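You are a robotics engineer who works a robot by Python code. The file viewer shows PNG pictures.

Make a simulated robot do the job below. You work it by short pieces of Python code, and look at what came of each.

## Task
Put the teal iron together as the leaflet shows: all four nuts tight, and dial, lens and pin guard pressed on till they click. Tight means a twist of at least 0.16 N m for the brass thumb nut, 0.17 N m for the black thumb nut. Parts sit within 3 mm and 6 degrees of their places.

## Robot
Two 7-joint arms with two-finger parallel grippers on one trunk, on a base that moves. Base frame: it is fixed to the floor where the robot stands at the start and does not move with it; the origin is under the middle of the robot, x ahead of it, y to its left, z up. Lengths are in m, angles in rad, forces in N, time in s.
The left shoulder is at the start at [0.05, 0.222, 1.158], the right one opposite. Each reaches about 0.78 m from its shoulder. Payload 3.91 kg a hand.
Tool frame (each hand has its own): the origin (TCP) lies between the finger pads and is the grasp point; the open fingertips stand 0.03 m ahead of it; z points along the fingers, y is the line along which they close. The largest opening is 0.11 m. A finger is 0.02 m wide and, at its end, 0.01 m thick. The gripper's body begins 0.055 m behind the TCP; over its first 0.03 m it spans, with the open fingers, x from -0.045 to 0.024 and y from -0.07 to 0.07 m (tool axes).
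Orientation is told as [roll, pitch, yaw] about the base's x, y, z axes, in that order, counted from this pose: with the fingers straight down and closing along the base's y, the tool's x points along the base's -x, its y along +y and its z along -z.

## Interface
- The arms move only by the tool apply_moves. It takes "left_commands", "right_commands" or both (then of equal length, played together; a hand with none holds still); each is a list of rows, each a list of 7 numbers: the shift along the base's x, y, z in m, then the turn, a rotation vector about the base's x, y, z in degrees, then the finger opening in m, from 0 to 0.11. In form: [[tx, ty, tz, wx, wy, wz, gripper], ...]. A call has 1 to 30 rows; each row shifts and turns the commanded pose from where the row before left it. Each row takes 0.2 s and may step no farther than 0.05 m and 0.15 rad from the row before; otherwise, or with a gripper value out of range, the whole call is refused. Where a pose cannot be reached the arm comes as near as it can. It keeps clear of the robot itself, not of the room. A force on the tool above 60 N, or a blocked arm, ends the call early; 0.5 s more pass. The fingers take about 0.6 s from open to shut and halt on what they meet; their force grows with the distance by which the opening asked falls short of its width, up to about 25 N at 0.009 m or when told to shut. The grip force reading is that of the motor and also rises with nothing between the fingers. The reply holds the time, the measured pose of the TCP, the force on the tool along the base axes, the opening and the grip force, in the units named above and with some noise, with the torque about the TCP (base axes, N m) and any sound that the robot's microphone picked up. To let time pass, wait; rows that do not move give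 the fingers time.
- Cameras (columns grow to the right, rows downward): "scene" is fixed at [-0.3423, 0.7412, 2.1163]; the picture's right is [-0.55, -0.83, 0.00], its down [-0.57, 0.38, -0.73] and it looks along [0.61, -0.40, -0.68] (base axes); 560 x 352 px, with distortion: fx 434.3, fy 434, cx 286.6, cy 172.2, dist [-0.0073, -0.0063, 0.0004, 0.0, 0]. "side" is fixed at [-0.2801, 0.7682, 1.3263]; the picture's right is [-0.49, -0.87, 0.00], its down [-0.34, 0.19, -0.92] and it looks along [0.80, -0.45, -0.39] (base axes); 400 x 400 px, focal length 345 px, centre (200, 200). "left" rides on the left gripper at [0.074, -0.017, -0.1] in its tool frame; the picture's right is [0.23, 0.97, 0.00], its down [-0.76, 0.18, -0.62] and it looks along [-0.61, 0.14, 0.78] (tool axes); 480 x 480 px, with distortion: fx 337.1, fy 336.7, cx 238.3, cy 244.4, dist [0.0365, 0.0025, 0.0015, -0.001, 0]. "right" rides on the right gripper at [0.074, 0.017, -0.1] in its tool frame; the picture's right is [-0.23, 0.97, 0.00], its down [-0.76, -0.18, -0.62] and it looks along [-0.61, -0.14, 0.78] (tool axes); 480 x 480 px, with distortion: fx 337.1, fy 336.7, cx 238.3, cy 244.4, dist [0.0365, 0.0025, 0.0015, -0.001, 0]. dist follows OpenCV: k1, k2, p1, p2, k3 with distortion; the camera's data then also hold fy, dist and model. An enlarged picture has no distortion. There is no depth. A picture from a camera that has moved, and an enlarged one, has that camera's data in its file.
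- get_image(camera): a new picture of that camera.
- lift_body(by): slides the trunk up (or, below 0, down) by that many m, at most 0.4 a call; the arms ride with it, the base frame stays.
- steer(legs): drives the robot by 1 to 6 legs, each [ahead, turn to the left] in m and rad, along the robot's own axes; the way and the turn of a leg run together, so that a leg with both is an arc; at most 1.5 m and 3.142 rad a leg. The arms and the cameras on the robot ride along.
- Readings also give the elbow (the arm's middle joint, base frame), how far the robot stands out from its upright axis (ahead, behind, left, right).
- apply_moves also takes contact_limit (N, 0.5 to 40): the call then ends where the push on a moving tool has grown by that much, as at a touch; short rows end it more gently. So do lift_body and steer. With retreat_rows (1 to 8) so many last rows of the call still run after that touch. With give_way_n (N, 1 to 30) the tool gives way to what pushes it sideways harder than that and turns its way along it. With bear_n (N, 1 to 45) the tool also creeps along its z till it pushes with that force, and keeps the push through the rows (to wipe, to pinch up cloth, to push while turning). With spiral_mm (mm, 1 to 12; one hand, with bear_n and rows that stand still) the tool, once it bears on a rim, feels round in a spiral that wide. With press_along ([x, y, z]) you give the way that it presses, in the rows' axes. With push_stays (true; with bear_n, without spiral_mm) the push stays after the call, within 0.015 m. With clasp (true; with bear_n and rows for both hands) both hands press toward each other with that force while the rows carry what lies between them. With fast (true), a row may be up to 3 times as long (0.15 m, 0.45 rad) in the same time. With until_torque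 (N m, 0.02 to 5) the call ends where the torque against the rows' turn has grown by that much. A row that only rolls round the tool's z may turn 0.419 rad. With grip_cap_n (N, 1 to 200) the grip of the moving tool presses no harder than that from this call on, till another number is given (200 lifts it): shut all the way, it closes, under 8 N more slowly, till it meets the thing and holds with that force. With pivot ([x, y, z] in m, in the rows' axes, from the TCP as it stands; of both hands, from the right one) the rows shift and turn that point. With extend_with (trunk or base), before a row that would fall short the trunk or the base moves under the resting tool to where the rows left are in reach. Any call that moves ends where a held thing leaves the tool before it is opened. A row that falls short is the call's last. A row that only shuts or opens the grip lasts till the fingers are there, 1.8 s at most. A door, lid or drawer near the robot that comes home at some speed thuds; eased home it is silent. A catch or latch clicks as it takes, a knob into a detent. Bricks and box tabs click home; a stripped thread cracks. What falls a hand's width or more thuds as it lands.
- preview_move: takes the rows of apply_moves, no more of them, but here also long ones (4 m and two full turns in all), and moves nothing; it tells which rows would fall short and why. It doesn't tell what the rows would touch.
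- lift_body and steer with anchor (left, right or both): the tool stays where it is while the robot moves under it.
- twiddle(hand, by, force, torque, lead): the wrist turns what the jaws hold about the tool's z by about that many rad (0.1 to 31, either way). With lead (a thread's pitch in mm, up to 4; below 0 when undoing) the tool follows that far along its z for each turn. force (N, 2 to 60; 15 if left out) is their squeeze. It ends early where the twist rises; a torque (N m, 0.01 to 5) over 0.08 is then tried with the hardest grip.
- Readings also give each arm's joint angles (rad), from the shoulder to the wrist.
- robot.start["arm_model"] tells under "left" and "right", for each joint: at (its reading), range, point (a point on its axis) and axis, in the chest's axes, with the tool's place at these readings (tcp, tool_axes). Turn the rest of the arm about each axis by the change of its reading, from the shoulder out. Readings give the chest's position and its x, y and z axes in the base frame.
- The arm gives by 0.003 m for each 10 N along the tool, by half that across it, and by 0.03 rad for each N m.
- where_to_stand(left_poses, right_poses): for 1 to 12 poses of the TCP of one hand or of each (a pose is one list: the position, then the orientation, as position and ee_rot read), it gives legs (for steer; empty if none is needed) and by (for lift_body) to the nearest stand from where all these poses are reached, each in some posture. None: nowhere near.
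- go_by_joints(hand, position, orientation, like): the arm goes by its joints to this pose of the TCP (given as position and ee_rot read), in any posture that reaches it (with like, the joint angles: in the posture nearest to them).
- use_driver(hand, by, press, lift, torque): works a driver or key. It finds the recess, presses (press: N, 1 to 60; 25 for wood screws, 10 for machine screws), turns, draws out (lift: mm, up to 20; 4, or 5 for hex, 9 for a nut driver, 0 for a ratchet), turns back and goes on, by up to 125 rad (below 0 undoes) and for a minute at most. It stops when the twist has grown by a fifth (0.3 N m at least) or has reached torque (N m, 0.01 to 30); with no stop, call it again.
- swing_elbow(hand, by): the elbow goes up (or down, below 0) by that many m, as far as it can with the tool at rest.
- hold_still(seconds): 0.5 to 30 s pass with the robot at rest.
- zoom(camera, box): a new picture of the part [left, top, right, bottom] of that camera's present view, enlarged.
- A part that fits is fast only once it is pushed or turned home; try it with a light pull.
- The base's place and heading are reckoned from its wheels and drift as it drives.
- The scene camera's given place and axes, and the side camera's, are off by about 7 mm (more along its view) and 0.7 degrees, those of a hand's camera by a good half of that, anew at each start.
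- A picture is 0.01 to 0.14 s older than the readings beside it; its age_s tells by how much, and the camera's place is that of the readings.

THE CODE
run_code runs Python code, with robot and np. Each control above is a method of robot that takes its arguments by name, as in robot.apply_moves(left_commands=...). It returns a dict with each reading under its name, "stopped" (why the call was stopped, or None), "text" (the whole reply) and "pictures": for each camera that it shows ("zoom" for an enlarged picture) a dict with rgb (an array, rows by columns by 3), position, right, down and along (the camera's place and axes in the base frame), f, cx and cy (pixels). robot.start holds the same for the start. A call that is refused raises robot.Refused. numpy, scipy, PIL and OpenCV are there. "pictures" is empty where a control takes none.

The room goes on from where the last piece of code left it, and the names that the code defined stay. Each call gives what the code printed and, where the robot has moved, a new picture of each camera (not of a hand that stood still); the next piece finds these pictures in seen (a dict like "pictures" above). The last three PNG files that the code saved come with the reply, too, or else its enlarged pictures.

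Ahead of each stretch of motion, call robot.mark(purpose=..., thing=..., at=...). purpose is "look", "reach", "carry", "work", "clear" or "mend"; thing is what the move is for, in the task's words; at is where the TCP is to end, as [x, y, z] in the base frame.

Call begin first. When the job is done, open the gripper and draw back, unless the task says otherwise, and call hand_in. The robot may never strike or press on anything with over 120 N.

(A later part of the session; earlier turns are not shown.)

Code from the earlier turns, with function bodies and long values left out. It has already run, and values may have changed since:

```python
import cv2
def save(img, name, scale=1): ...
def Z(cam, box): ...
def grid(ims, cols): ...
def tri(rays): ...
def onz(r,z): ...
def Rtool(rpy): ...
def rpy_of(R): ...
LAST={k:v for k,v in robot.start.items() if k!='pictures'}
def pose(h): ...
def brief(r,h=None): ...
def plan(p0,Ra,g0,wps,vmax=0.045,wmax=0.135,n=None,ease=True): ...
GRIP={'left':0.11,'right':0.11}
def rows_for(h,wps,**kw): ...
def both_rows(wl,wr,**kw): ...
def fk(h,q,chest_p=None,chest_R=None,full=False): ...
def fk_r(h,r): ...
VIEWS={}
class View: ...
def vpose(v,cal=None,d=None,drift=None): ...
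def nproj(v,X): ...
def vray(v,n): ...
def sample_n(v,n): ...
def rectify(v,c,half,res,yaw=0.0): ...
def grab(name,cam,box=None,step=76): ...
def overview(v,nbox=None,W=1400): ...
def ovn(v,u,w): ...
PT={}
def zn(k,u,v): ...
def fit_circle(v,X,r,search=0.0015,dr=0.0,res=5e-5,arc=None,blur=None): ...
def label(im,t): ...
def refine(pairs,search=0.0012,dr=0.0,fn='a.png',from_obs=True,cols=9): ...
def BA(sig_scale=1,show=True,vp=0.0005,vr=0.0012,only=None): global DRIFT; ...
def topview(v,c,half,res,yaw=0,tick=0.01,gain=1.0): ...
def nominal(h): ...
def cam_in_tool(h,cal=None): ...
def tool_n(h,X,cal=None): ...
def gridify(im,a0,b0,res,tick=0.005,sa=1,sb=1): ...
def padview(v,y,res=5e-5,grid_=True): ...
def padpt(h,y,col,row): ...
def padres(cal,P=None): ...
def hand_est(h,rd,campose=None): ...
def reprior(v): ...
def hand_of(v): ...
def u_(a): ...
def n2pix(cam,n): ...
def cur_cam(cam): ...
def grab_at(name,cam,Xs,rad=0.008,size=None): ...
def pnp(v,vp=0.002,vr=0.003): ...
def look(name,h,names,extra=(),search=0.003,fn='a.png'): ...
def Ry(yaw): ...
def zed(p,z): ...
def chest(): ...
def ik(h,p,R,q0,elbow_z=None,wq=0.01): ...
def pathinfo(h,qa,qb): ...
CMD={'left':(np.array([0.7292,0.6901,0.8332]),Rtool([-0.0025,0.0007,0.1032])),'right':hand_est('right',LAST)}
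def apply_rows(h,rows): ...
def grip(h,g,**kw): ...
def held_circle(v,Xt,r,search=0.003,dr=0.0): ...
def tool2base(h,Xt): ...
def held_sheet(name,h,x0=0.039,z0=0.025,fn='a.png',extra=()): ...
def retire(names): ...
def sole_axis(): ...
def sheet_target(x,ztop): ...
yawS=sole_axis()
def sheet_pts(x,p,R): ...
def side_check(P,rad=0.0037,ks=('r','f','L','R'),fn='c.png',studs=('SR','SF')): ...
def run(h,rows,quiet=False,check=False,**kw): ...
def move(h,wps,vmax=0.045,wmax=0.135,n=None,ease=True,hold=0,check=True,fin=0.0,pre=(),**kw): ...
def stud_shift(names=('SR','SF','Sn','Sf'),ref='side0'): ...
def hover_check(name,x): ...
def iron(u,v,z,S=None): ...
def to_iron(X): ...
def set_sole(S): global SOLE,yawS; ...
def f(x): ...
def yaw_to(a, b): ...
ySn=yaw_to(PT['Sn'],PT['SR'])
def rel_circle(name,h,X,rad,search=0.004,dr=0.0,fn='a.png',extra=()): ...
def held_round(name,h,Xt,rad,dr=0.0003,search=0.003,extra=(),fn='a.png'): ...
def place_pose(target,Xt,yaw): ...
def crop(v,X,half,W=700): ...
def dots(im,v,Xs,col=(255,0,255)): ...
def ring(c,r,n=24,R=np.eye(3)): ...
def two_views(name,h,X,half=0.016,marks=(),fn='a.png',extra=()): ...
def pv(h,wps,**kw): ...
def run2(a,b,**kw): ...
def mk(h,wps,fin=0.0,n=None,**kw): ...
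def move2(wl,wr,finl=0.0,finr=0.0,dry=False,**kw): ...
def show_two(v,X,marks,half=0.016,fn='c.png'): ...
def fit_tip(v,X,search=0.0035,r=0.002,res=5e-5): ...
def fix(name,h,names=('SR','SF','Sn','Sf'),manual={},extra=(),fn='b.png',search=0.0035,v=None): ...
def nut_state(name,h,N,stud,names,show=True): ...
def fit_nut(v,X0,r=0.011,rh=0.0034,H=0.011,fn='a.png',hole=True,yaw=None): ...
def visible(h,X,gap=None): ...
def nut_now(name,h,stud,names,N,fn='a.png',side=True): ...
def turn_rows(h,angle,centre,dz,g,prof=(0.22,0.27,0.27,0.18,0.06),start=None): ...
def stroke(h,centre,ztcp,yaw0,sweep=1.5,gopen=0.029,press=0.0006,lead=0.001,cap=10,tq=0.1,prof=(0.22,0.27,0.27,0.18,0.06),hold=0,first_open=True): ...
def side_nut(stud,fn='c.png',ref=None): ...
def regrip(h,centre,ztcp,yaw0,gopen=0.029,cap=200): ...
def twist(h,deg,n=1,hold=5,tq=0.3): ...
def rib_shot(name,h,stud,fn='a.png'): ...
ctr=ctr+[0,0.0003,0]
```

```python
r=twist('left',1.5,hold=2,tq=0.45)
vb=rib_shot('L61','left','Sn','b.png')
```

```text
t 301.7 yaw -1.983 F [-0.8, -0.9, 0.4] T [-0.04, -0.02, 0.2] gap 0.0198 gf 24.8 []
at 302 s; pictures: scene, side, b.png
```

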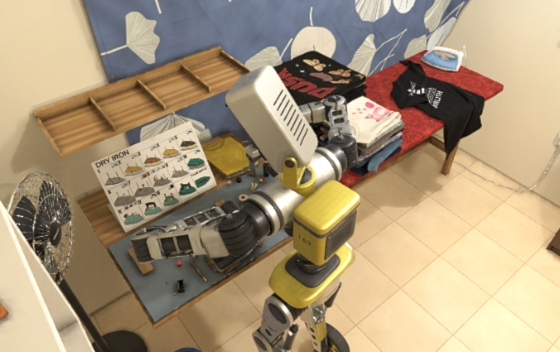

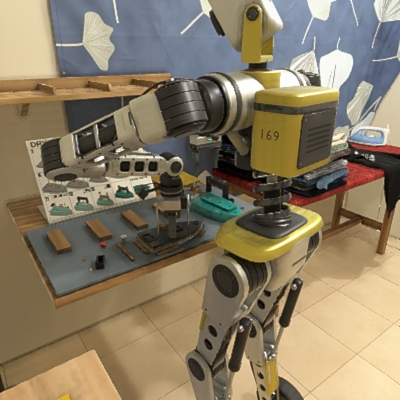

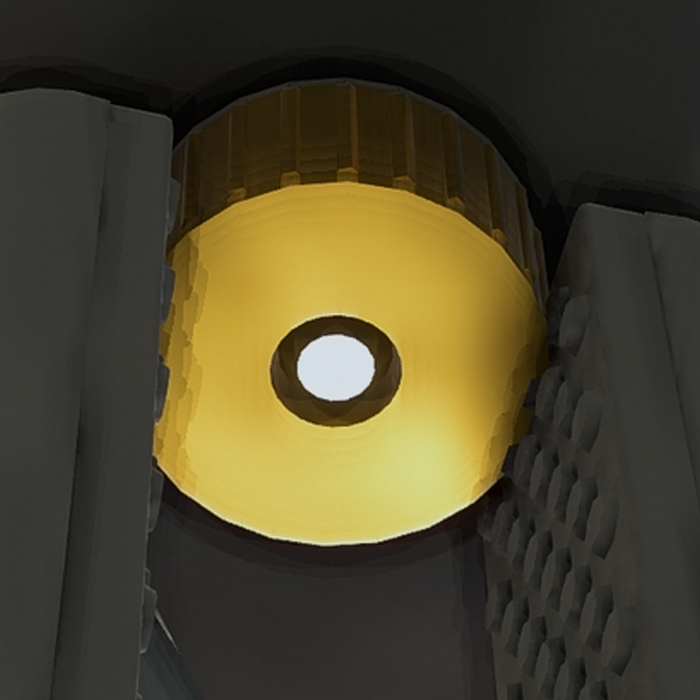

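```python
import inspect
im=robot.get_image(camera='right'); save(im['pictures']['right']['rgb'],'a.png',2)
im=robot.get_image(camera='scene'); save(im['pictures']['scene']['rgb'],'b.png',2)
save(Z('side',[130,195,210,275])['rgb'],'c.png',2.5)
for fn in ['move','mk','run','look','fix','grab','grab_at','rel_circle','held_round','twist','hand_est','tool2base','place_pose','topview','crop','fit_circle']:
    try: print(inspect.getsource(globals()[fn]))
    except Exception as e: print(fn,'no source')
```

```text
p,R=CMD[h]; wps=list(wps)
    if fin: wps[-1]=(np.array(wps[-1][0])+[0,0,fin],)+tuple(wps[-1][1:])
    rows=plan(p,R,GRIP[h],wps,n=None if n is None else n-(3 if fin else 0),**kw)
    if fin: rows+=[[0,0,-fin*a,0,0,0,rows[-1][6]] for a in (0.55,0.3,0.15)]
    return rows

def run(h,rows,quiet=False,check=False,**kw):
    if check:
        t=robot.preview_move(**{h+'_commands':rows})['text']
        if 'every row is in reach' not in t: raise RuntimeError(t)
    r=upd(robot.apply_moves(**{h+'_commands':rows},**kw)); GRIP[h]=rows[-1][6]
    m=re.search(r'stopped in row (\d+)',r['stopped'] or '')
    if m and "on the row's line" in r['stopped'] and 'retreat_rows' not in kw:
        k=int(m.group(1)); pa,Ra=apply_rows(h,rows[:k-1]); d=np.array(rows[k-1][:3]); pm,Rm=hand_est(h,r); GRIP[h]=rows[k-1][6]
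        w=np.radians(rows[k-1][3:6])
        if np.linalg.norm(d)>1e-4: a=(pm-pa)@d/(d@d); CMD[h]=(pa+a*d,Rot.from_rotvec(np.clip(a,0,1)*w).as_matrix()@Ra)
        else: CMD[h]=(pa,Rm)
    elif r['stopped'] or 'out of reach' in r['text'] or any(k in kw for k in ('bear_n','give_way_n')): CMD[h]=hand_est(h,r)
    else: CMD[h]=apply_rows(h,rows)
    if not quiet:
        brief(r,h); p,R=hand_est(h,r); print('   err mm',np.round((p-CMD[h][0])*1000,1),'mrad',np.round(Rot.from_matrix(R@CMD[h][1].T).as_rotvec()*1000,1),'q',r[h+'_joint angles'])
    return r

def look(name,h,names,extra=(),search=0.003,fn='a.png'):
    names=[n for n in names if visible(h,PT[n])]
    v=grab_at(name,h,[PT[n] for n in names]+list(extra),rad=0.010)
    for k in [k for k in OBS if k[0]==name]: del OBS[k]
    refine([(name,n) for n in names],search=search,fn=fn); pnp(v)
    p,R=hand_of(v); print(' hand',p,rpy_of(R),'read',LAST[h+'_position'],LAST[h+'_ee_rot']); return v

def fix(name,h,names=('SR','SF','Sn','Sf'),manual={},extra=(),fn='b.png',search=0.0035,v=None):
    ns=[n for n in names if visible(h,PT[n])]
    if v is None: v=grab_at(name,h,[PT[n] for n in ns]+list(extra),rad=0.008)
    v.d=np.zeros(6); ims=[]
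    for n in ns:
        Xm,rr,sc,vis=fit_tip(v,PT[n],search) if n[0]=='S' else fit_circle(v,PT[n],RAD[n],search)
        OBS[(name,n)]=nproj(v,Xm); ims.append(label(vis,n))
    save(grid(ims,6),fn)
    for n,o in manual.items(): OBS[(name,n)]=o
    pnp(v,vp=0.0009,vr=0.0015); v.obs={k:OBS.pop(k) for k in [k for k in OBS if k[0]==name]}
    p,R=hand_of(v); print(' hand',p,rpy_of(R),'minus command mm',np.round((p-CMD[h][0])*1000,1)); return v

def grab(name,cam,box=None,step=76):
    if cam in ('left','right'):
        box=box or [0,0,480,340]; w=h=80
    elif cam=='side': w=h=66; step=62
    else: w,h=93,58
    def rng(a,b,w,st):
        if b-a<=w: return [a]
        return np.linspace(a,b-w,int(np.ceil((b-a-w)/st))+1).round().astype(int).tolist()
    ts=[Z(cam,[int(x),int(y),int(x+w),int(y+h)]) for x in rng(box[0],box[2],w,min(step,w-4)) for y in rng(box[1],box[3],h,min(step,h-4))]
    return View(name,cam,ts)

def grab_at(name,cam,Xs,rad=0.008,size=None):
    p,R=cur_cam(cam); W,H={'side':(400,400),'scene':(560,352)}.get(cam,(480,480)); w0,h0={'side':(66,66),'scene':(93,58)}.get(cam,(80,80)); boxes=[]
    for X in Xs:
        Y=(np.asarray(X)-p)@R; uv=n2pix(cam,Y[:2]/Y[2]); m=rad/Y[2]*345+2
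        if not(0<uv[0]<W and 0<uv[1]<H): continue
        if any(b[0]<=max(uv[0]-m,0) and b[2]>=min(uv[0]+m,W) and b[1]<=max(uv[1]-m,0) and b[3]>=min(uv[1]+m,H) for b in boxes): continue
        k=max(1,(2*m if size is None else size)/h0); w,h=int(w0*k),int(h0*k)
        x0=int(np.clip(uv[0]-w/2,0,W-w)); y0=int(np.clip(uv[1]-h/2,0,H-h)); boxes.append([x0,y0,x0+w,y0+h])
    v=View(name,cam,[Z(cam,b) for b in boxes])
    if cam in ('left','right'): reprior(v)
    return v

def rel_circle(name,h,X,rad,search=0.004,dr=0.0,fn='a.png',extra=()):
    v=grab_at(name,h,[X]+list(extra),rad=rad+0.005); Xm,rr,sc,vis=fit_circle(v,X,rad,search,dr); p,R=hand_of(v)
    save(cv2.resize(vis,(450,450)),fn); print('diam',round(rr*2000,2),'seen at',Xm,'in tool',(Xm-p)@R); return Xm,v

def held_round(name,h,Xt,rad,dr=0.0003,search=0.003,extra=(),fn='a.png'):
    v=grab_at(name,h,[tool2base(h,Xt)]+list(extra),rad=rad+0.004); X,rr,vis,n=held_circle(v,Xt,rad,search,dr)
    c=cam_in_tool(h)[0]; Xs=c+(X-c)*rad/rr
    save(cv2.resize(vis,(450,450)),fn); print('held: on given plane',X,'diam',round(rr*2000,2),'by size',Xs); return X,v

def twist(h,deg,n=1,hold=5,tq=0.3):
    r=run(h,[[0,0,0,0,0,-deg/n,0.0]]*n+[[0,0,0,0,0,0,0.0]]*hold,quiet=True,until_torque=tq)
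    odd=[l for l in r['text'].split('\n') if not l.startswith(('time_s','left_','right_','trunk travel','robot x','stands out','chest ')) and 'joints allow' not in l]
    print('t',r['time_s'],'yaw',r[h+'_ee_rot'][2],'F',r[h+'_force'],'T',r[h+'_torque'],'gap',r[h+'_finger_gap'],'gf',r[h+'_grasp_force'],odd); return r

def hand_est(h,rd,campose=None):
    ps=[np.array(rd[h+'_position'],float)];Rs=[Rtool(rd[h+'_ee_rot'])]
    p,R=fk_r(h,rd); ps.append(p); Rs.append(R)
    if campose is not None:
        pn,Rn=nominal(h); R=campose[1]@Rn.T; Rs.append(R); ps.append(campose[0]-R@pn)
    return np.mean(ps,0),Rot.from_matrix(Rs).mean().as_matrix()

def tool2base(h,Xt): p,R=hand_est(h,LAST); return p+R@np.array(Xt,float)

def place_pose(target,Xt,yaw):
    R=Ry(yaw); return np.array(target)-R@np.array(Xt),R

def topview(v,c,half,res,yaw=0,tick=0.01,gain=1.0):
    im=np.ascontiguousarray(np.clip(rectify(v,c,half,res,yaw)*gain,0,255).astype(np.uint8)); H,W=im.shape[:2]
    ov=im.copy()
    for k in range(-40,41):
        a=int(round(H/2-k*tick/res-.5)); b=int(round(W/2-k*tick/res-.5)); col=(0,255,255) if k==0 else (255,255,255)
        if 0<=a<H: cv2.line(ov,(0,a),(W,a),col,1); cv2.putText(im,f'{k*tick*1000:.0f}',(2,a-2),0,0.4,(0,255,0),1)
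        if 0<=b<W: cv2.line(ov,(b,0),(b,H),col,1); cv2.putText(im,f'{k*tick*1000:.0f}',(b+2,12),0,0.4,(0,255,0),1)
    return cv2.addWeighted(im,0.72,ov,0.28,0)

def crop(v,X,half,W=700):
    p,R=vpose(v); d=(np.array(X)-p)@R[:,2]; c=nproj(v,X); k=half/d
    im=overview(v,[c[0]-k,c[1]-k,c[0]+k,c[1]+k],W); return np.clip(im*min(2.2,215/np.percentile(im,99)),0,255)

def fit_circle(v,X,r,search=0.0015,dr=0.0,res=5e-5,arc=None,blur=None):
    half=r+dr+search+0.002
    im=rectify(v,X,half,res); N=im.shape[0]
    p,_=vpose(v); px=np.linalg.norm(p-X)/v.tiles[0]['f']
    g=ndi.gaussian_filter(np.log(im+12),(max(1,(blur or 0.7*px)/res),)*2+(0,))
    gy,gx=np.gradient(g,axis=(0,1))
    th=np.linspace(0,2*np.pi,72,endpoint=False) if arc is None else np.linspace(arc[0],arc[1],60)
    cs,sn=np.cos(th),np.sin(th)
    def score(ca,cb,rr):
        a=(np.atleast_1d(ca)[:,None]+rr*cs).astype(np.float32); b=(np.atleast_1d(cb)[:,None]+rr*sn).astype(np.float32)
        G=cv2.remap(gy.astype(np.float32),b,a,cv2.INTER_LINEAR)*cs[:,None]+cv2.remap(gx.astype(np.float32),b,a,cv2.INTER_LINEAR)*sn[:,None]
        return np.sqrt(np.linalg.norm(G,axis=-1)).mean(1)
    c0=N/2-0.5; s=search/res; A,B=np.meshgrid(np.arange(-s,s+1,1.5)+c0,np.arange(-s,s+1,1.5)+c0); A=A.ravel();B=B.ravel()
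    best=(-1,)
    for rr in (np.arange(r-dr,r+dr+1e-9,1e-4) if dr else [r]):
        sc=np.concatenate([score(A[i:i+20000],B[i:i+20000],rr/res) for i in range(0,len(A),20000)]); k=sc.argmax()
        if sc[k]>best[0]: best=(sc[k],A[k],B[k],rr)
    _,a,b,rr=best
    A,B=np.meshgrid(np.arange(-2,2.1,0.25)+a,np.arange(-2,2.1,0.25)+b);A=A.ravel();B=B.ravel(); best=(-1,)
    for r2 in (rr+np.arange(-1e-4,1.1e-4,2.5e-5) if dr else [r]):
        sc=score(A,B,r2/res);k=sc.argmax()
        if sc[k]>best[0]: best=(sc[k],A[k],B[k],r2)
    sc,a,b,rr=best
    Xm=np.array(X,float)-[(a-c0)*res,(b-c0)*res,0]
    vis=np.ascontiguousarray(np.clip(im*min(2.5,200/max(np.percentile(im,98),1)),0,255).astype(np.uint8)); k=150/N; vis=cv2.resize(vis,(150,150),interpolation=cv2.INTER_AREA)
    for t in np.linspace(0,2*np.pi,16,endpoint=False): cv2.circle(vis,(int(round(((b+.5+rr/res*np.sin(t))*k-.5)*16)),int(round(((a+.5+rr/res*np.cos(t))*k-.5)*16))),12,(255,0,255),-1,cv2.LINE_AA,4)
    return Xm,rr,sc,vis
at 302 s; pictures: a.png, b.png, c.png
```

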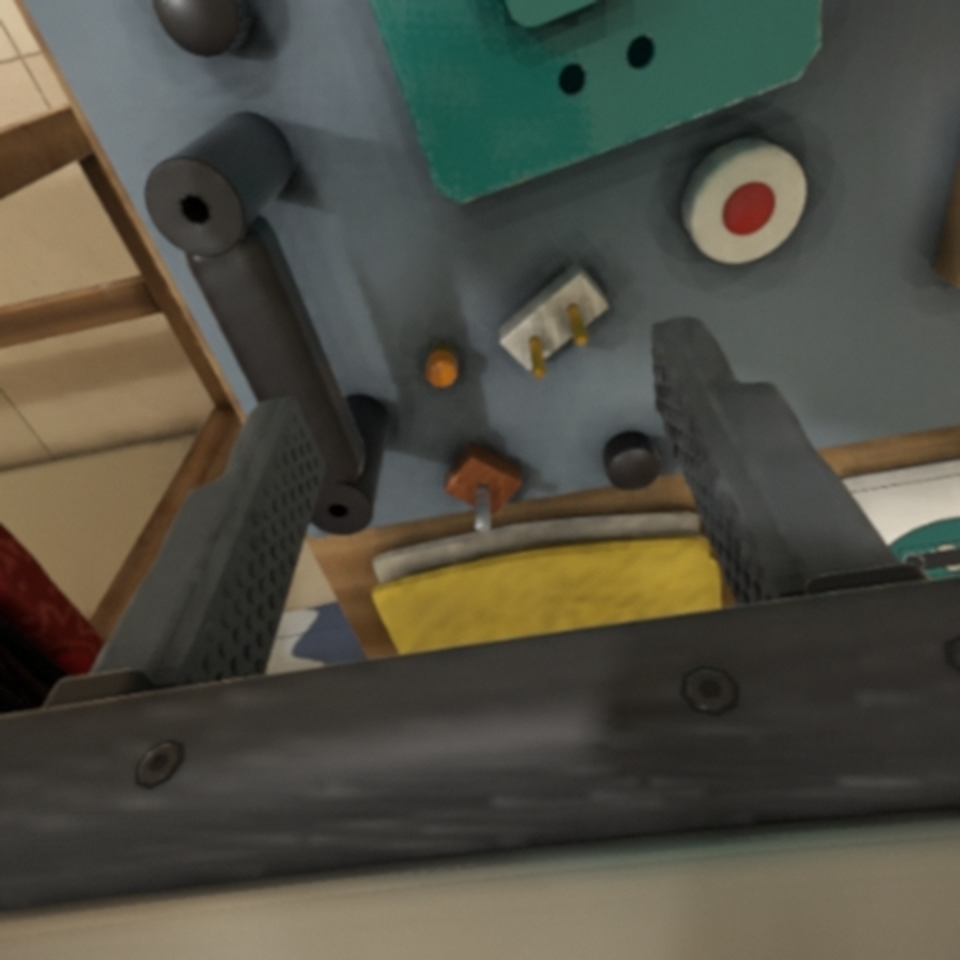

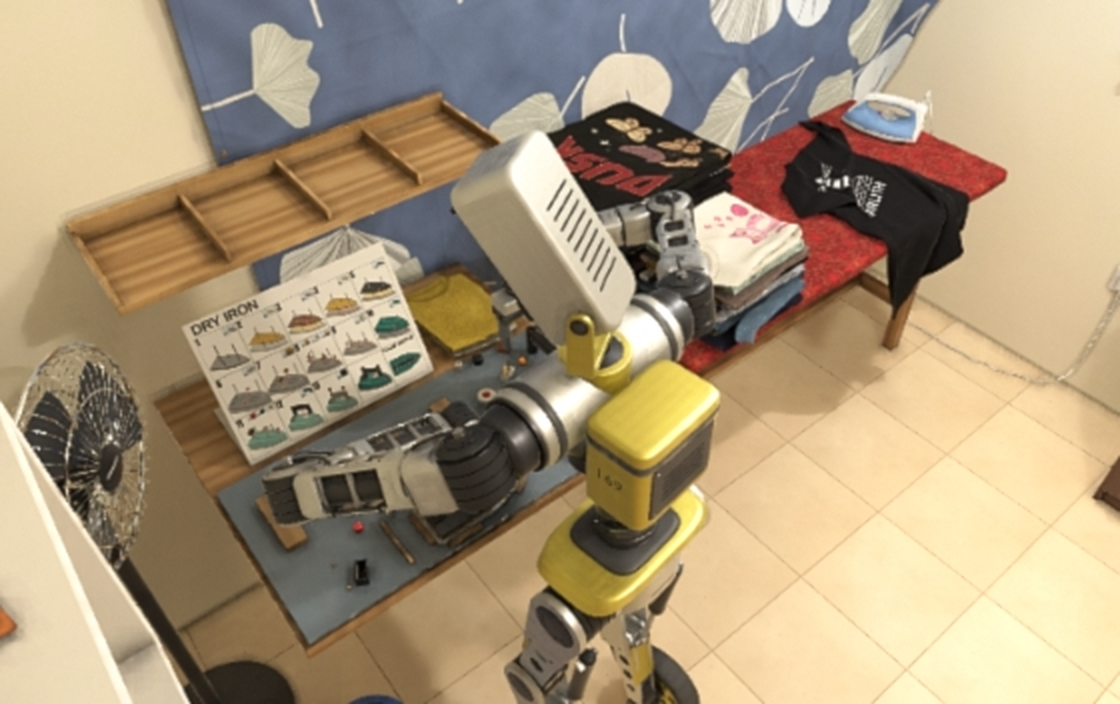

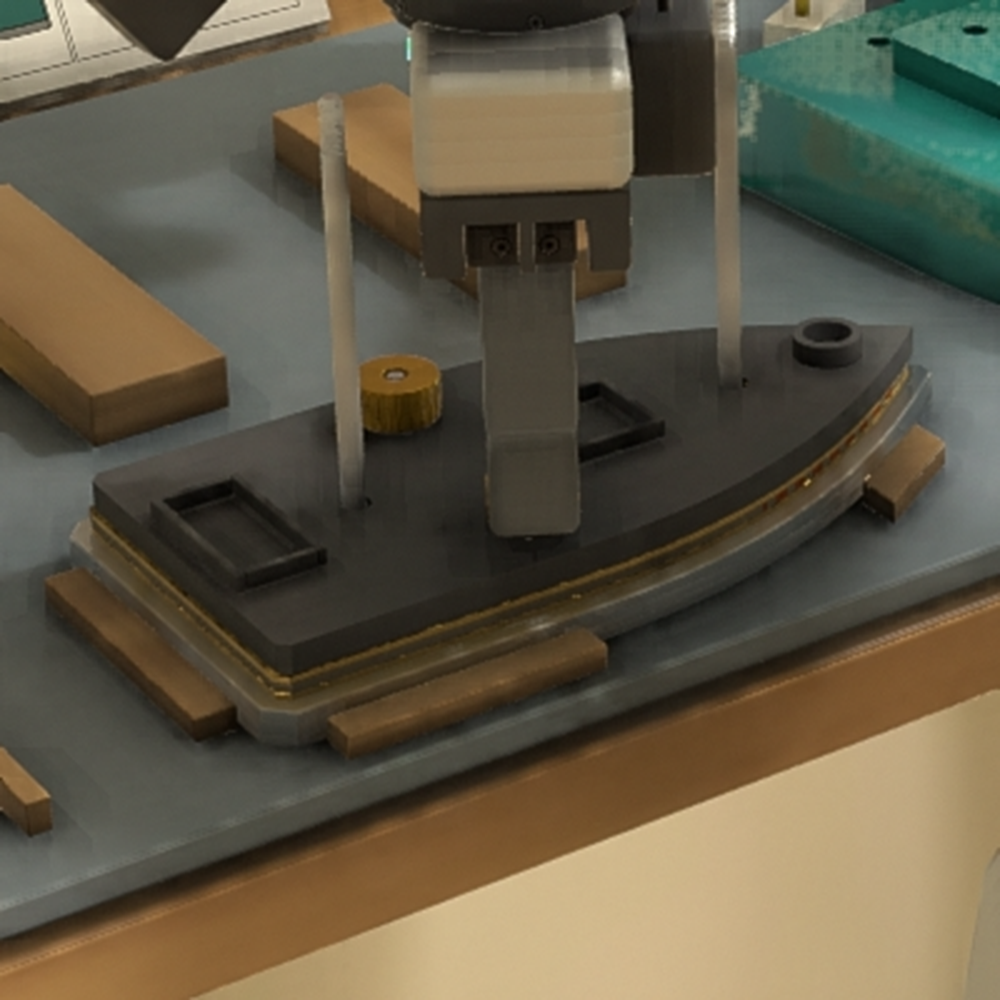

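```python
ex=[np.array(x) for x in [(0.917,0.12,0.805),(0.85,0.15,0.80),(0.86,0.105,0.80),(0.91,0.19,0.80),(0.74,0.055,0.80)]]
v=grab('R40','right',[60,0,420,280]); reprior(v)
names=[n for n in ['cp1','cp2','hn','hfar','dial'] if visible('right',PT[n])]
print(names)
refine([('R40',n) for n in names],search=0.003,fn='a.png'); pnp(v)
print(hand_of(v)[0], rpy_of(hand_of(v)[1]))
save(overview(v),'b.png')
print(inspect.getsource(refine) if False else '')
```

```text
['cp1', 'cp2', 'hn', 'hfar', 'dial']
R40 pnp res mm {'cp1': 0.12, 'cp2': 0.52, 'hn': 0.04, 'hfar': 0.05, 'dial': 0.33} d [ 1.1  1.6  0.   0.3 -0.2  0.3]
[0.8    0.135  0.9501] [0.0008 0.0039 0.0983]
at 302 s; pictures: a.png, b.png
```

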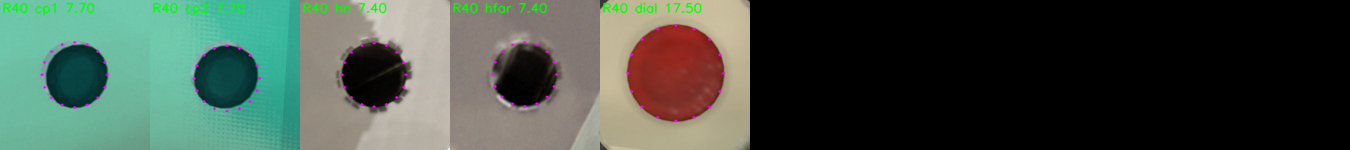

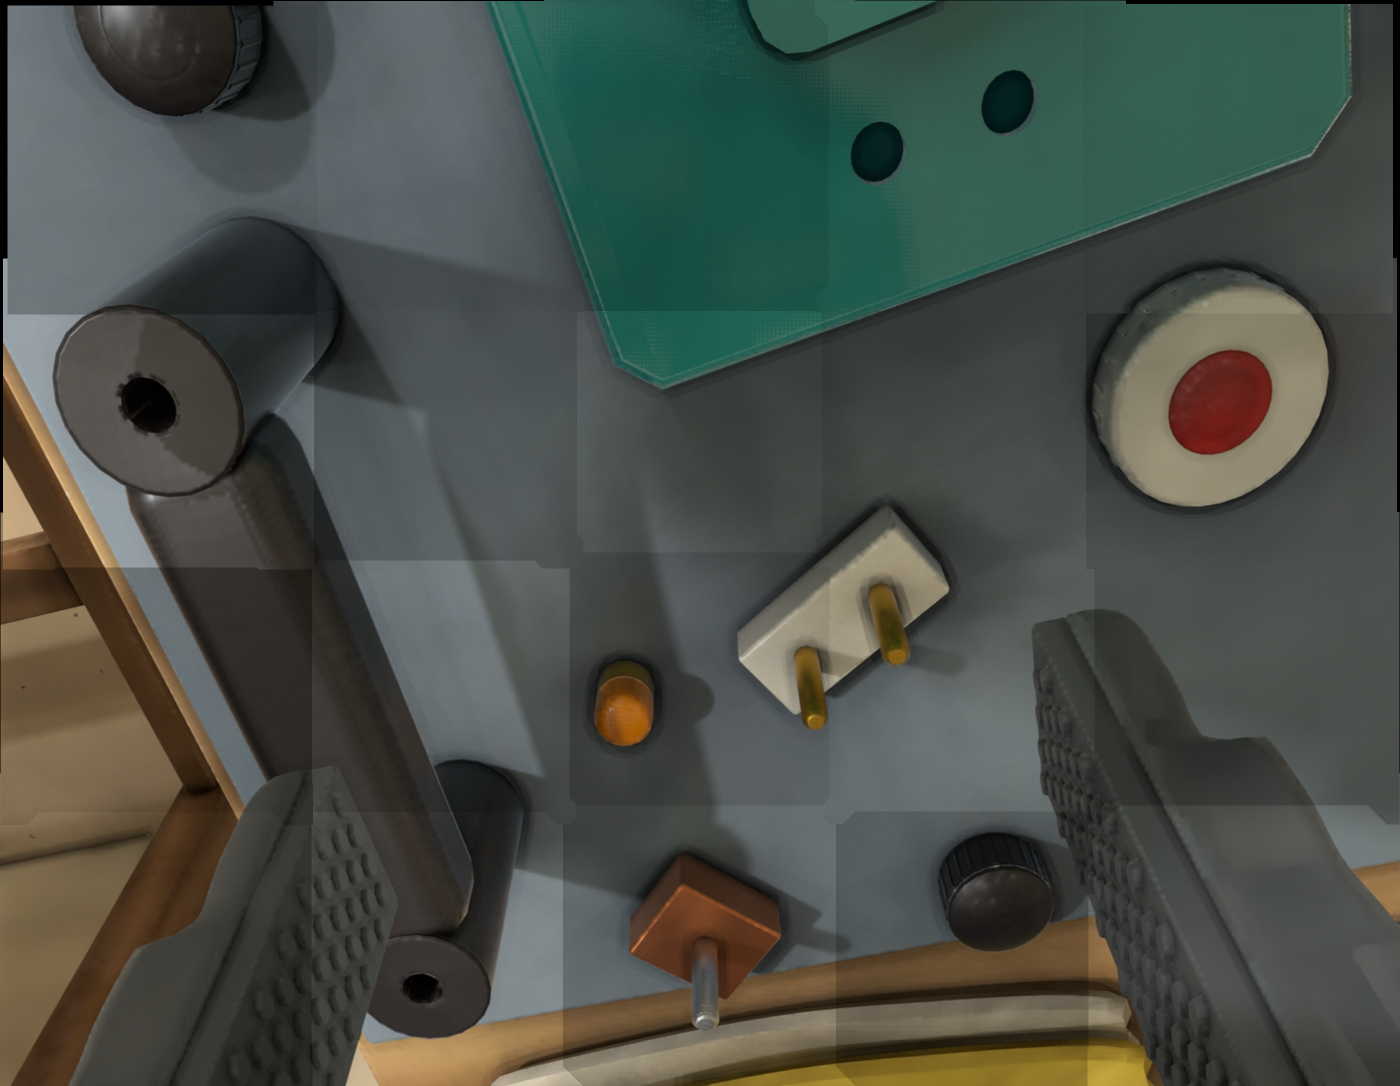

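```python
print(list(VIEWS.keys()))
import inspect
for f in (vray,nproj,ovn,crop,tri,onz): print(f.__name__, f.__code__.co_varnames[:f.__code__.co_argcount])
guess={'therm':np.array([0.917,0.122,0.812]),'pin':np.array([0.835,0.16,0.81]),'lamp':np.array([0.848,0.115,0.80])}
v=VIEWS['R40']
for k,uw in {'therm':(705,935),'pin':(845,612),'lamp':(625,700)}.items():
    print(k,onz(vray(v,ovn(v,*uw)),0.803))
```

```text
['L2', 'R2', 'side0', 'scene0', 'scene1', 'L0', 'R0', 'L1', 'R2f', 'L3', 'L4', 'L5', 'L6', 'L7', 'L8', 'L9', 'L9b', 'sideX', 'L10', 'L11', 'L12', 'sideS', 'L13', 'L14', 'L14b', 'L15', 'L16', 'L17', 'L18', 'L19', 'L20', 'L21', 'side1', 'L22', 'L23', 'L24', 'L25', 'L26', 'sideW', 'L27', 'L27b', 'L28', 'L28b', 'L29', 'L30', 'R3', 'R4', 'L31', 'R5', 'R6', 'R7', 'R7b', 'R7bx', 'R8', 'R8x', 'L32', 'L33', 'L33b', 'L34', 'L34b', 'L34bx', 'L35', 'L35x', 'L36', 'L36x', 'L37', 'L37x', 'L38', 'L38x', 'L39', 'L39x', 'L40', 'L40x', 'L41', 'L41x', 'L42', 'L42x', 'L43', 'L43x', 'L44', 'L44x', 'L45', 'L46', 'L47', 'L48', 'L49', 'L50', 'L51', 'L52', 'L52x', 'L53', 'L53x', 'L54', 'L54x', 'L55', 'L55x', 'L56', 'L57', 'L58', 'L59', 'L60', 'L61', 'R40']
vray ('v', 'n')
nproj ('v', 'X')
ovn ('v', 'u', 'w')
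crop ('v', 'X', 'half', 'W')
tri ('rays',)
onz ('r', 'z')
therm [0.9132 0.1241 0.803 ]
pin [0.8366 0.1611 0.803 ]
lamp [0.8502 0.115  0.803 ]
at 302 s; pictures: none, as the robot has not moved
```

```python
guess={'therm':np.array([0.9132,0.1241,0.812]),'pin':np.array([0.8366,0.1611,0.812]),'lamp':np.array([0.8502,0.115,0.80])}
ims=[]
for vn in ['R2','R3','R4','R40']:
    print(vn, np.round(vpose(VIEWS[vn])[0],3))
for k,X in guess.items():
    for vn in ['R2','R3','side0','R40']:
        try: ims.append(label(crop(VIEWS[vn],X,0.03,W=380).astype(np.uint8),vn+' '+k))
        except Exception as e: print(vn,k,e); ims.append(np.zeros((380,380,3),np.uint8))
print([i.shape for i in ims])
ims=[cv2.resize(i,(380,380)) for i in ims]
save(grid(ims,4),'a.png')
```

```text
R2 [0.638 0.098 1.148]
R3 [0.639 0.098 1.218]
R4 [0.561 0.082 0.932]
R40 [0.724 0.144 1.048]
[(380, 380, 3), (380, 380, 3), (380, 380, 3), (380, 380, 3), (380, 380, 3), (380, 380, 3), (380, 380, 3), (380, 380, 3), (380, 380, 3), (380, 380, 3), (380, 380, 3), (379, 380, 3)]
at 302 s; pictures: a.png
```

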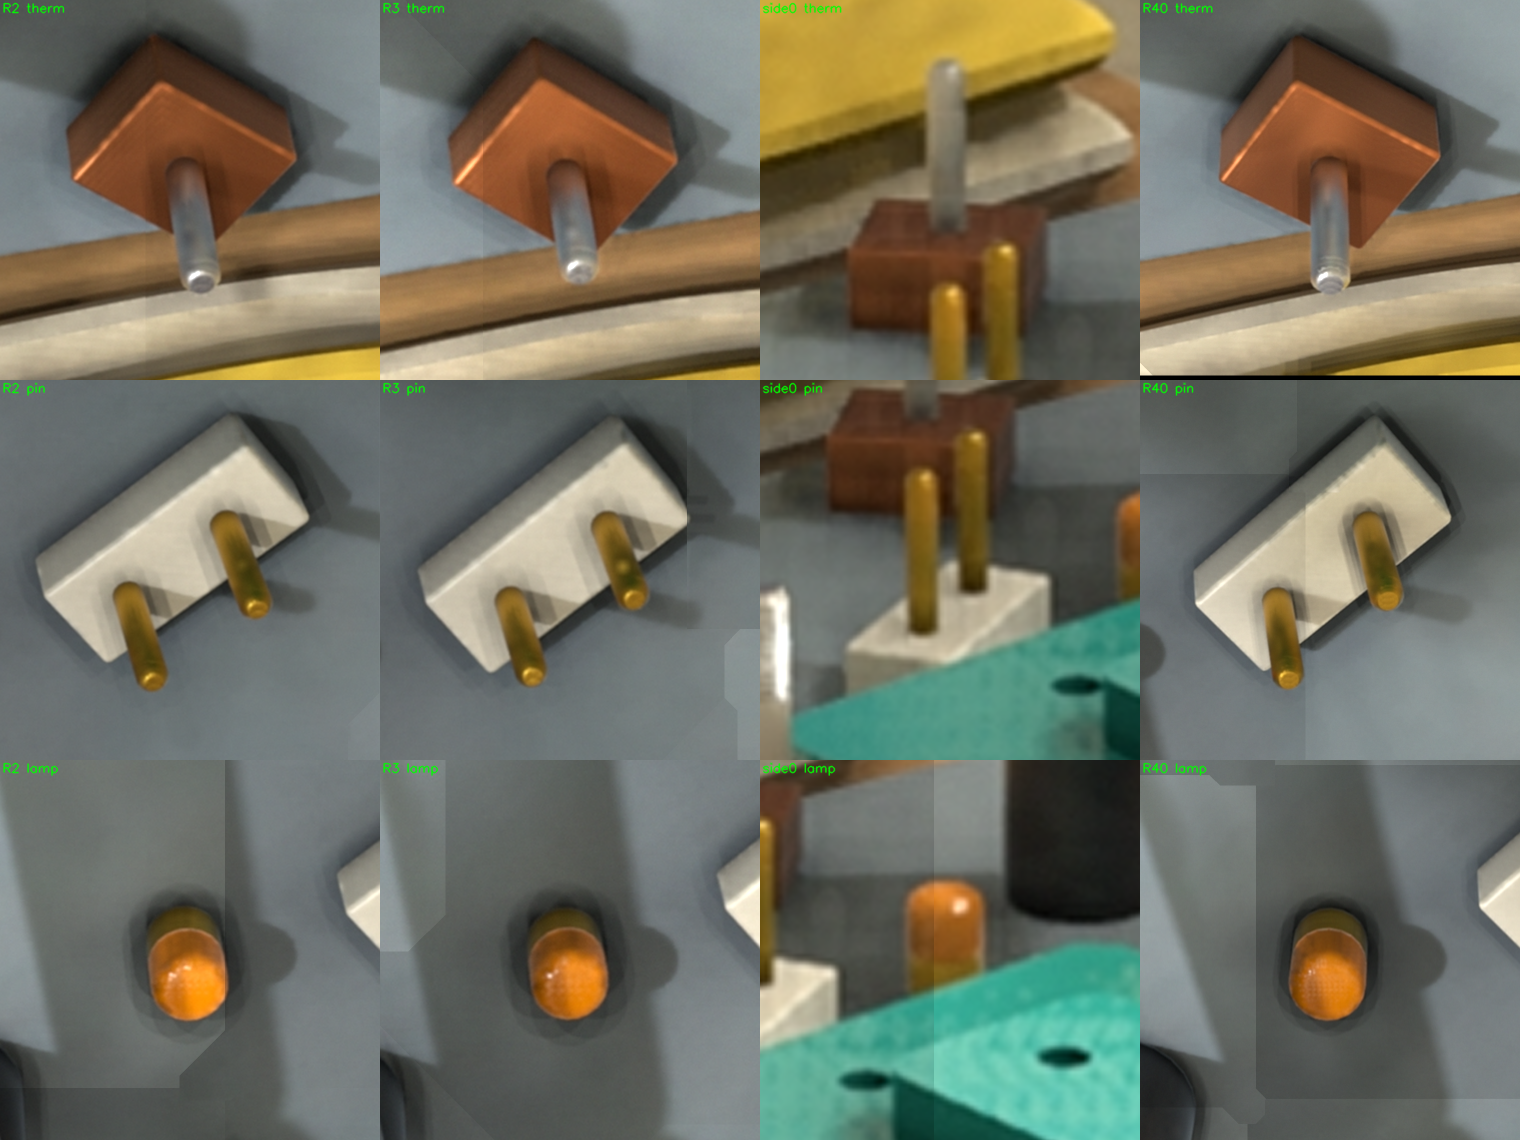

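```python
def cn(v,X,half,W,u,w):
    p,R=vpose(v); d=(np.array(X)-p)@R[:,2]; c=nproj(v,X); k=half/d
    return np.array(c)+(np.array([u+.5,w+.5])/W*2-1)*k
cols={'R2':0,'R3':380,'side0':760,'R40':1140}; rws={'therm':0,'pin':380,'lamp':760}
def T(k,obs):
    rays=[vray(VIEWS[vn],cn(VIEWS[vn],guess[k],0.03,380,u-cols[vn],w-rws[k])) for vn,(u,w) in obs.items()]
    return tri(rays)
print('shaft tip',T('therm',{'R2':(202,283),'R3':(580,274),'side0':(946,62),'R40':(1330,286)}))
print('th c near',T('therm',{'R2':(163,83),'R3':(541,79),'R40':(1297,84),'side0':(1028,254)}))
print('th c +y',T('therm',{'R2':(297,158),'R3':(677,160),'R40':(1440,156),'side0':(849,249)}))
print('th c -y',T('therm',{'R2':(74,180),'R3':(454,183),'R40':(1221,179),'side0':(1047,208)}))
print('pin tip1',T('pin',{'R2':(256,609),'R3':(635,600),'R40':(1388,600),'side0':(922,470)}))
print('pin tip2',T('pin',{'R2':(153,682),'R3':(533,678),'R40':(1289,680),'side0':(971,432)}))
print('pb c',T('pin',{'R2':(309,519),'R3':(687,520),'R40':(1451,519),'side0':(847,650)}))
print('pb c',T('pin',{'R2':(46,598),'R3':(425,603),'R40':(1196,604),'side0':(1050,575)}))
print('lamp top',T('lamp',{'R2':(189,988),'R3':(569,987),'R40':(1327,988),'side0':(946,884)}))
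```

```text
shaft tip (array([0.9147, 0.1238, 0.8329]), [np.float64(0.00012060295618428248), np.float64(2.719191683855571e-05), np.float64(0.000132387323695255), np.float64(0.00015645291095215362)])
th c near (array([0.8955, 0.1207, 0.8067]), [np.float64(0.0002927391902910406), np.float64(0.0001010466340587531), np.float64(0.0005484247699974803), np.float64(0.0009233422653805903)])
th c +y (array([0.9141, 0.1418, 0.8051]), [np.float64(0.0001018429703130326), np.float64(3.956483670268974e-05), np.float64(6.583112468228636e-05), np.float64(0.0001037911806258607)])
th c -y (array([0.9145, 0.1062, 0.8052]), [np.float64(0.00029053033817845236), np.float64(8.299751641609335e-05), np.float64(0.0002286398782657865), np.float64(0.000337505293348474)])
pin tip1 (array([0.8332, 0.1679, 0.8314]), [np.float64(0.00022668968243152833), np.float64(0.00017059179816030854), np.float64(0.00019199221357216913), np.float64(0.00013886766246969633)])
pin tip2 (array([0.8448, 0.1526, 0.8309]), [np.float64(0.0001428054052650622), np.float64(0.00014888874941396715), np.float64(0.00011241060497146319), np.float64(0.00012103305394789576)])
pb c (array([0.8343, 0.1812, 0.8034]), [np.float64(0.0002564117677458429), np.float64(0.0002236444286094923), np.float64(0.00030602206048183073), np.float64(0.00035836310761838707)])
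pb c (array([0.8437, 0.1392, 0.8043]), [np.float64(0.0003147765386919857), np.float64(0.00017358593056155031), np.float64(0.00019267356068401365), np.float64(0.0002910197413288881)])
lamp top (array([0.8514, 0.1145, 0.8103]), [np.float64(0.0005749354499133133), np.float64(0.00031505773916962177), np.float64(0.0003528173094348687), np.float64(0.0005232642840506275)])
at 302 s; pictures: none, as the robot has not moved
```

```python
v=VIEWS['R40']
def Pz(k,vn,u,w,z): return onz(vray(VIEWS[vn],cn(VIEWS[vn],guess[k],0.03,380,u-cols[vn],w-rws[k])),z)
th=[Pz('therm','R40',*p,0.805) for p in [(1297,83),(1441,156),(1362,249),(1220,179)]]
pb=[Pz('pin','R40',*p,0.8035) for p in [(1380,443),(1452,519),(1264,672),(1195,604)]]
for nm,c in (('th',th),('pb',pb)):
    c=np.array(c); print(nm,np.round(c,4),'centre',c.mean(0))
    for i in range(4):
        d=c[(i+1)%4]-c[i]; print('  side',round(np.linalg.norm(d)*1000,1),'ang',round(np.arctan2(d[1],d[0]),3))
a=topview(v,np.array([0.9144,0.124,0.805]),0.024,8e-5,yaw=0.85,tick=0.004,gain=1.5)
b=topview(v,np.array([0.839,0.1602,0.8035]),0.024,8e-5,yaw=0.65,tick=0.004,gain=1.2)
c=topview(v,np.array([0.8514,0.1145,0.791]),0.024,8e-5,yaw=0,tick=0.004,gain=1.5)
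save(grid([a,b,c],3),'a.png')
```

```text
th [[0.897  0.121  0.805 ]
 [0.9142 0.1421 0.805 ]
 [0.9321 0.1274 0.805 ]
 [0.9144 0.1062 0.805 ]] centre [0.9144 0.1241 0.805 ]
  side 27.2 ang 0.888
  side 23.2 ang -0.687
  side 27.6 ang -2.266
  side 22.8 ang 2.435
pb [[0.8205 0.1706 0.8035]
 [0.8344 0.1816 0.8035]
 [0.858  0.1496 0.8035]
 [0.844  0.1392 0.8035]] centre [0.8392 0.1603 0.8035]
  side 17.7 ang 0.673
  side 39.8 ang -0.934
  side 17.5 ang -2.504
  side 39.2 ang 2.214
at 302 s; pictures: a.png
```

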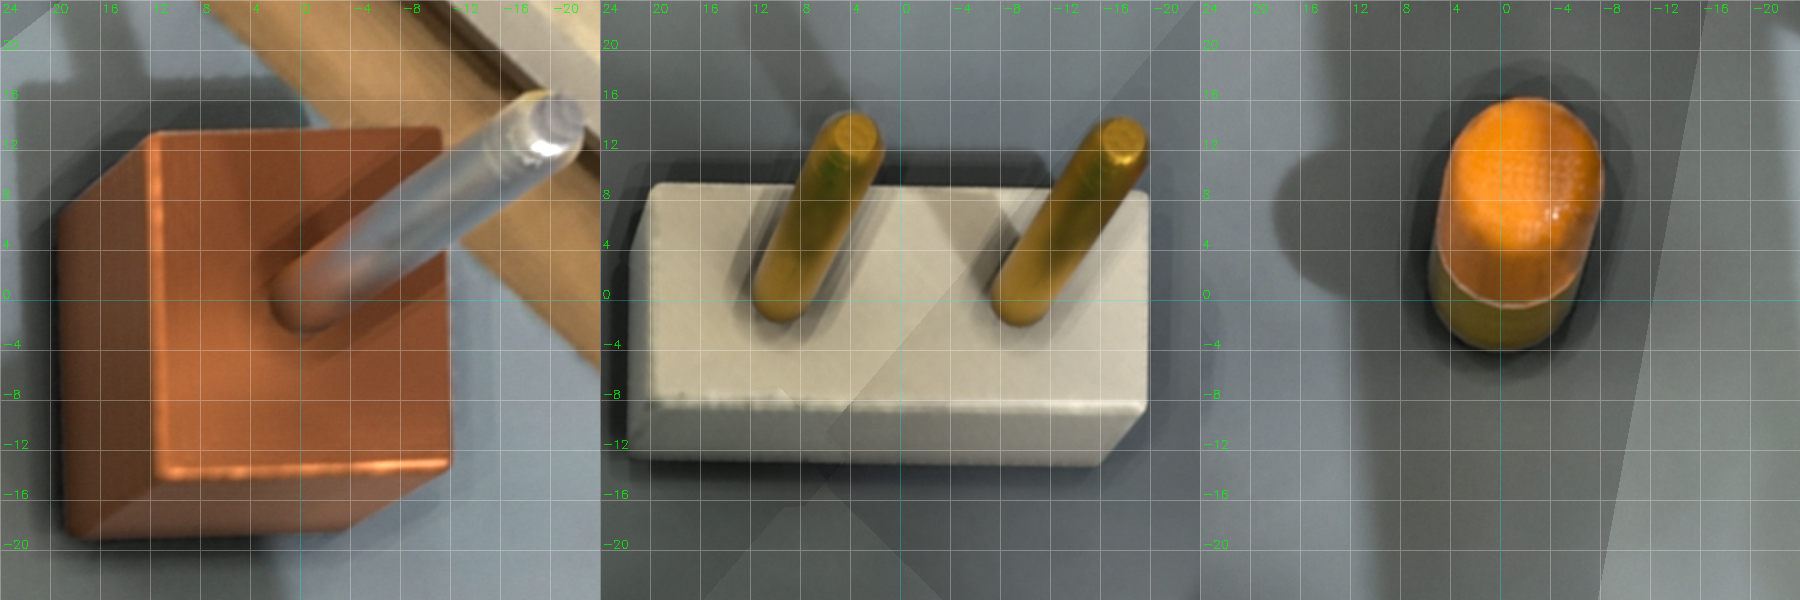

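```python
THERM=np.array([0.9144,0.1241]); yTH=0.882; PINB=np.array([0.8392,0.1603]); yPB=0.634; LAMP=np.array([0.8528,0.1146])
print(yawS, iron(-0.032,0,0.852), iron(0.063,0,0.852), iron(0.139,0,0.852))
def prev(h,poses):
    p,R=CMD[h]; rows=[]
    for q,y in poses:
        R2=Ry(y); dy=y-prev.y; prev.y=y
        n=max(1,int(np.ceil(abs(dy)/1.0)))
        for i in range(n): rows.append(list((np.array(q)-p)/n)+[0,0,np.degrees(dy)/n,0.05])
        p=np.array(q)
    return robot.preview_move(**{h+'_commands':rows})['text']
yP=yawS+np.pi
prev.y=0.1; print('pin',prev('right',[(zed(PINB,0.828) if False else [*PINB,0.828],yPB),([*PINB,0.93],yPB),(iron(-0.032,0,0.975),yP),(iron(-0.032,0,0.852),yP)]))
prev.y=0.1; print('therm',prev('right',[([*THERM,0.828],yTH),([*THERM,0.93],yTH),(iron(0.063,0,0.975),yP),(iron(0.063,0,0.852),yP)]))
prev.y=0.1; print('therm b',prev('right',[([*THERM,0.828],yTH-np.pi),([*THERM,0.93],yTH-np.pi),(iron(0.056,0,0.975),yawS),(iron(0.056,0,0.852),yawS)]))
prev.y=0.1; print('lamp',prev('right',[([*LAMP,0.828],yawS),([*LAMP,0.93],yawS),(iron(0.144,0,0.975),yawS),(iron(0.144,0,0.852),yawS)]))
print(LAST['right_joint angles']); print([ (j['range']) for j in robot.start['arm_model']['right']['joints']] if 'joints' in robot.start['arm_model']['right'] else robot.start['arm_model']['right'].keys())
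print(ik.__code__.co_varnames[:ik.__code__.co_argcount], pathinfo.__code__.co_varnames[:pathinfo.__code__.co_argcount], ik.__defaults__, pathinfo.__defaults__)
```

```text
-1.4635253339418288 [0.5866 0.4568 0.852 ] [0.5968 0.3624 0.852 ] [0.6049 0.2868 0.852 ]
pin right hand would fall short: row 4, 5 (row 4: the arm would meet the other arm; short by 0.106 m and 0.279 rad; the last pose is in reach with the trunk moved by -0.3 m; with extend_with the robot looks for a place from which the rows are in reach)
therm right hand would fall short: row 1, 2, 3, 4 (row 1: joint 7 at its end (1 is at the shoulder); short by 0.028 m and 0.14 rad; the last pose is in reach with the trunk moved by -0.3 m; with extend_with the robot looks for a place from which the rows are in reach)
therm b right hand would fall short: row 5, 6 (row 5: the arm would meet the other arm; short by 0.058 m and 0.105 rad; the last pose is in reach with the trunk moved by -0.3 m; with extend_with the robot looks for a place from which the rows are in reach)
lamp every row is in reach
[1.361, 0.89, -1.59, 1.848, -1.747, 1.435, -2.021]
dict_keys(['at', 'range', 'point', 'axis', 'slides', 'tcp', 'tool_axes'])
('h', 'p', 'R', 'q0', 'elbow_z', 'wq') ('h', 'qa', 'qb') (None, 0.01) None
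at 302 s; pictures: scene, side
```

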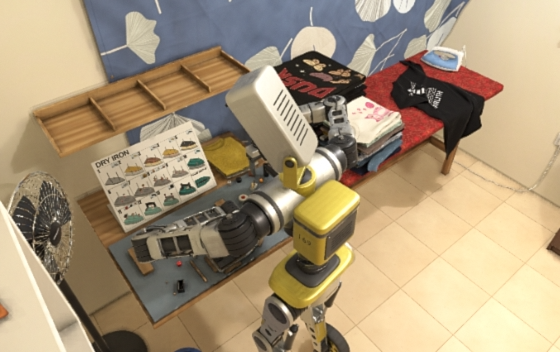

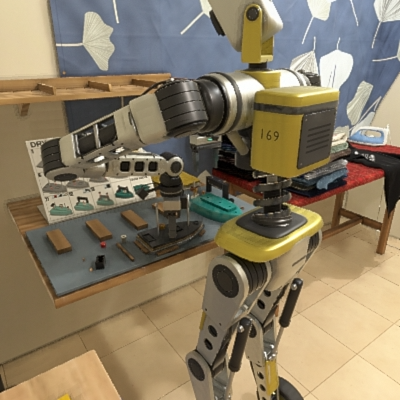

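```python
robot.mark(purpose='work',thing='brass thumb nut',at=[float(x) for x in CMD['left'][0]])
r=twist('left',4,n=2,hold=2,tq=0.3)
```

```text
t 302.6 yaw -2.045 F [0.8, 1.0, 4.4] T [-0.01, 0.02, 0.26] gap 0.0201 gf 25.0 []
at 303 s; pictures: scene, left, side
```

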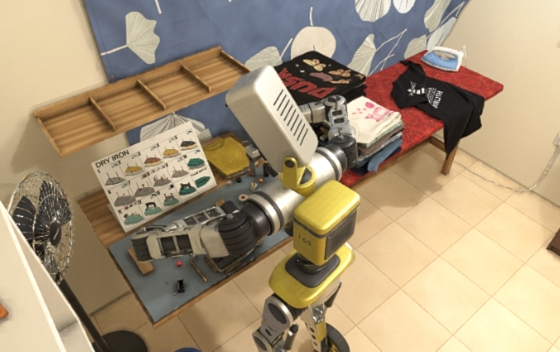

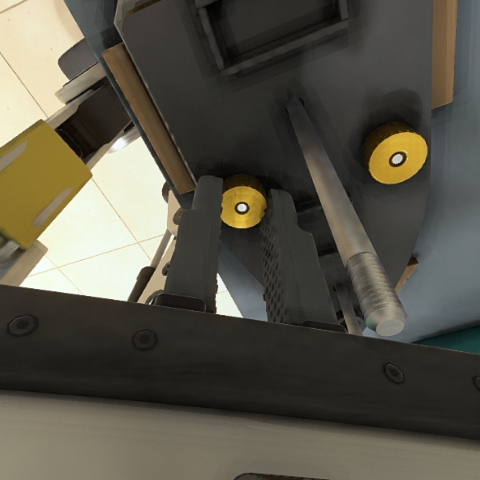

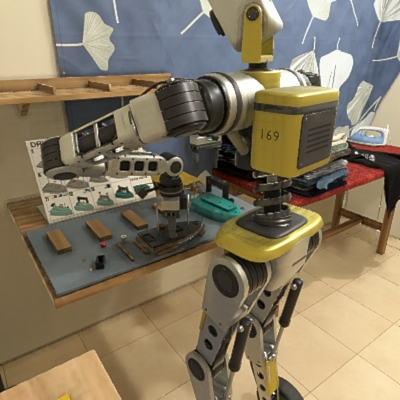

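```python
p0,R0=CMD['left']
W=np.array([0.635,0.615,0.972])
wps=[(zed(p0,0.955),None,0.028),(np.array([0.568,0.43,0.982]),Ry(-1.98),0.03),(W,Ry(-1.62),0.04)]
GRIP['left']=0.028
rows=[[0,0,0,0,0,0,0.028]]+mk('left',wps)
print(len(rows)); print(robot.preview_move(left_commands=rows)['text'])
for r_ in rows: print(np.round(r_,3))
```

```text
24
left hand would fall short: row 24 (row 24: joint 7 at its end (1 is at the shoulder); short by 0.018 m and 0.017 rad; another posture of the arm reaches the last pose; with extend_with the robot looks for a place from which the rows are in reach)
[0.    0.    0.    0.    0.    0.    0.028]
[0.    0.    0.022 0.    0.    0.    0.028]
[0.    0.    0.044 0.    0.    0.    0.028]
[ 0.     0.     0.037  0.    -0.    -1.365  0.028]
[ 0.     0.     0.004  0.     0.    -7.553  0.028]
[ 0.     0.     0.004 -0.    -0.    -7.553  0.028]
[ 0.     0.001  0.003  0.     0.    -7.553  0.028]
[ 0.     0.001  0.003  0.    -0.    -7.553  0.028]
[ 0.     0.001  0.003 -0.     0.    -7.553  0.028]
[ 0.     0.002  0.002  0.     0.    -7.553  0.028]
[ 0.     0.002  0.002 -0.    -0.    -7.553  0.028]
[ 0.001  0.003  0.002 -0.     0.    -7.553  0.029]
[ 0.001  0.003  0.001 -0.    -0.    -7.553  0.029]
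[ 0.001  0.003  0.001  0.     0.    -7.553  0.029]
[ 0.001  0.004  0.001  0.    -0.    -7.553  0.029]
[ 0.001  0.004  0.001 -0.     0.    -7.553  0.029]
[ 0.001  0.005  0.     0.    -0.    -7.553  0.029]
[ 0.001  0.005  0.     0.    -0.    -7.553  0.03 ]
[ 0.002  0.007 -0.    -0.    -0.    -5.108  0.03 ]
[ 0.013  0.038 -0.002 -0.    -0.     6.295  0.032]
[ 0.015  0.041 -0.002 -0.    -0.     4.123  0.034]
[ 0.015  0.041 -0.002  0.    -0.     3.603  0.037]
[ 0.015  0.041 -0.002 -0.     0.     3.529  0.039]
[ 0.008  0.021 -0.001 -0.     0.     1.84   0.04 ]
at 303 s; pictures: scene, side
```

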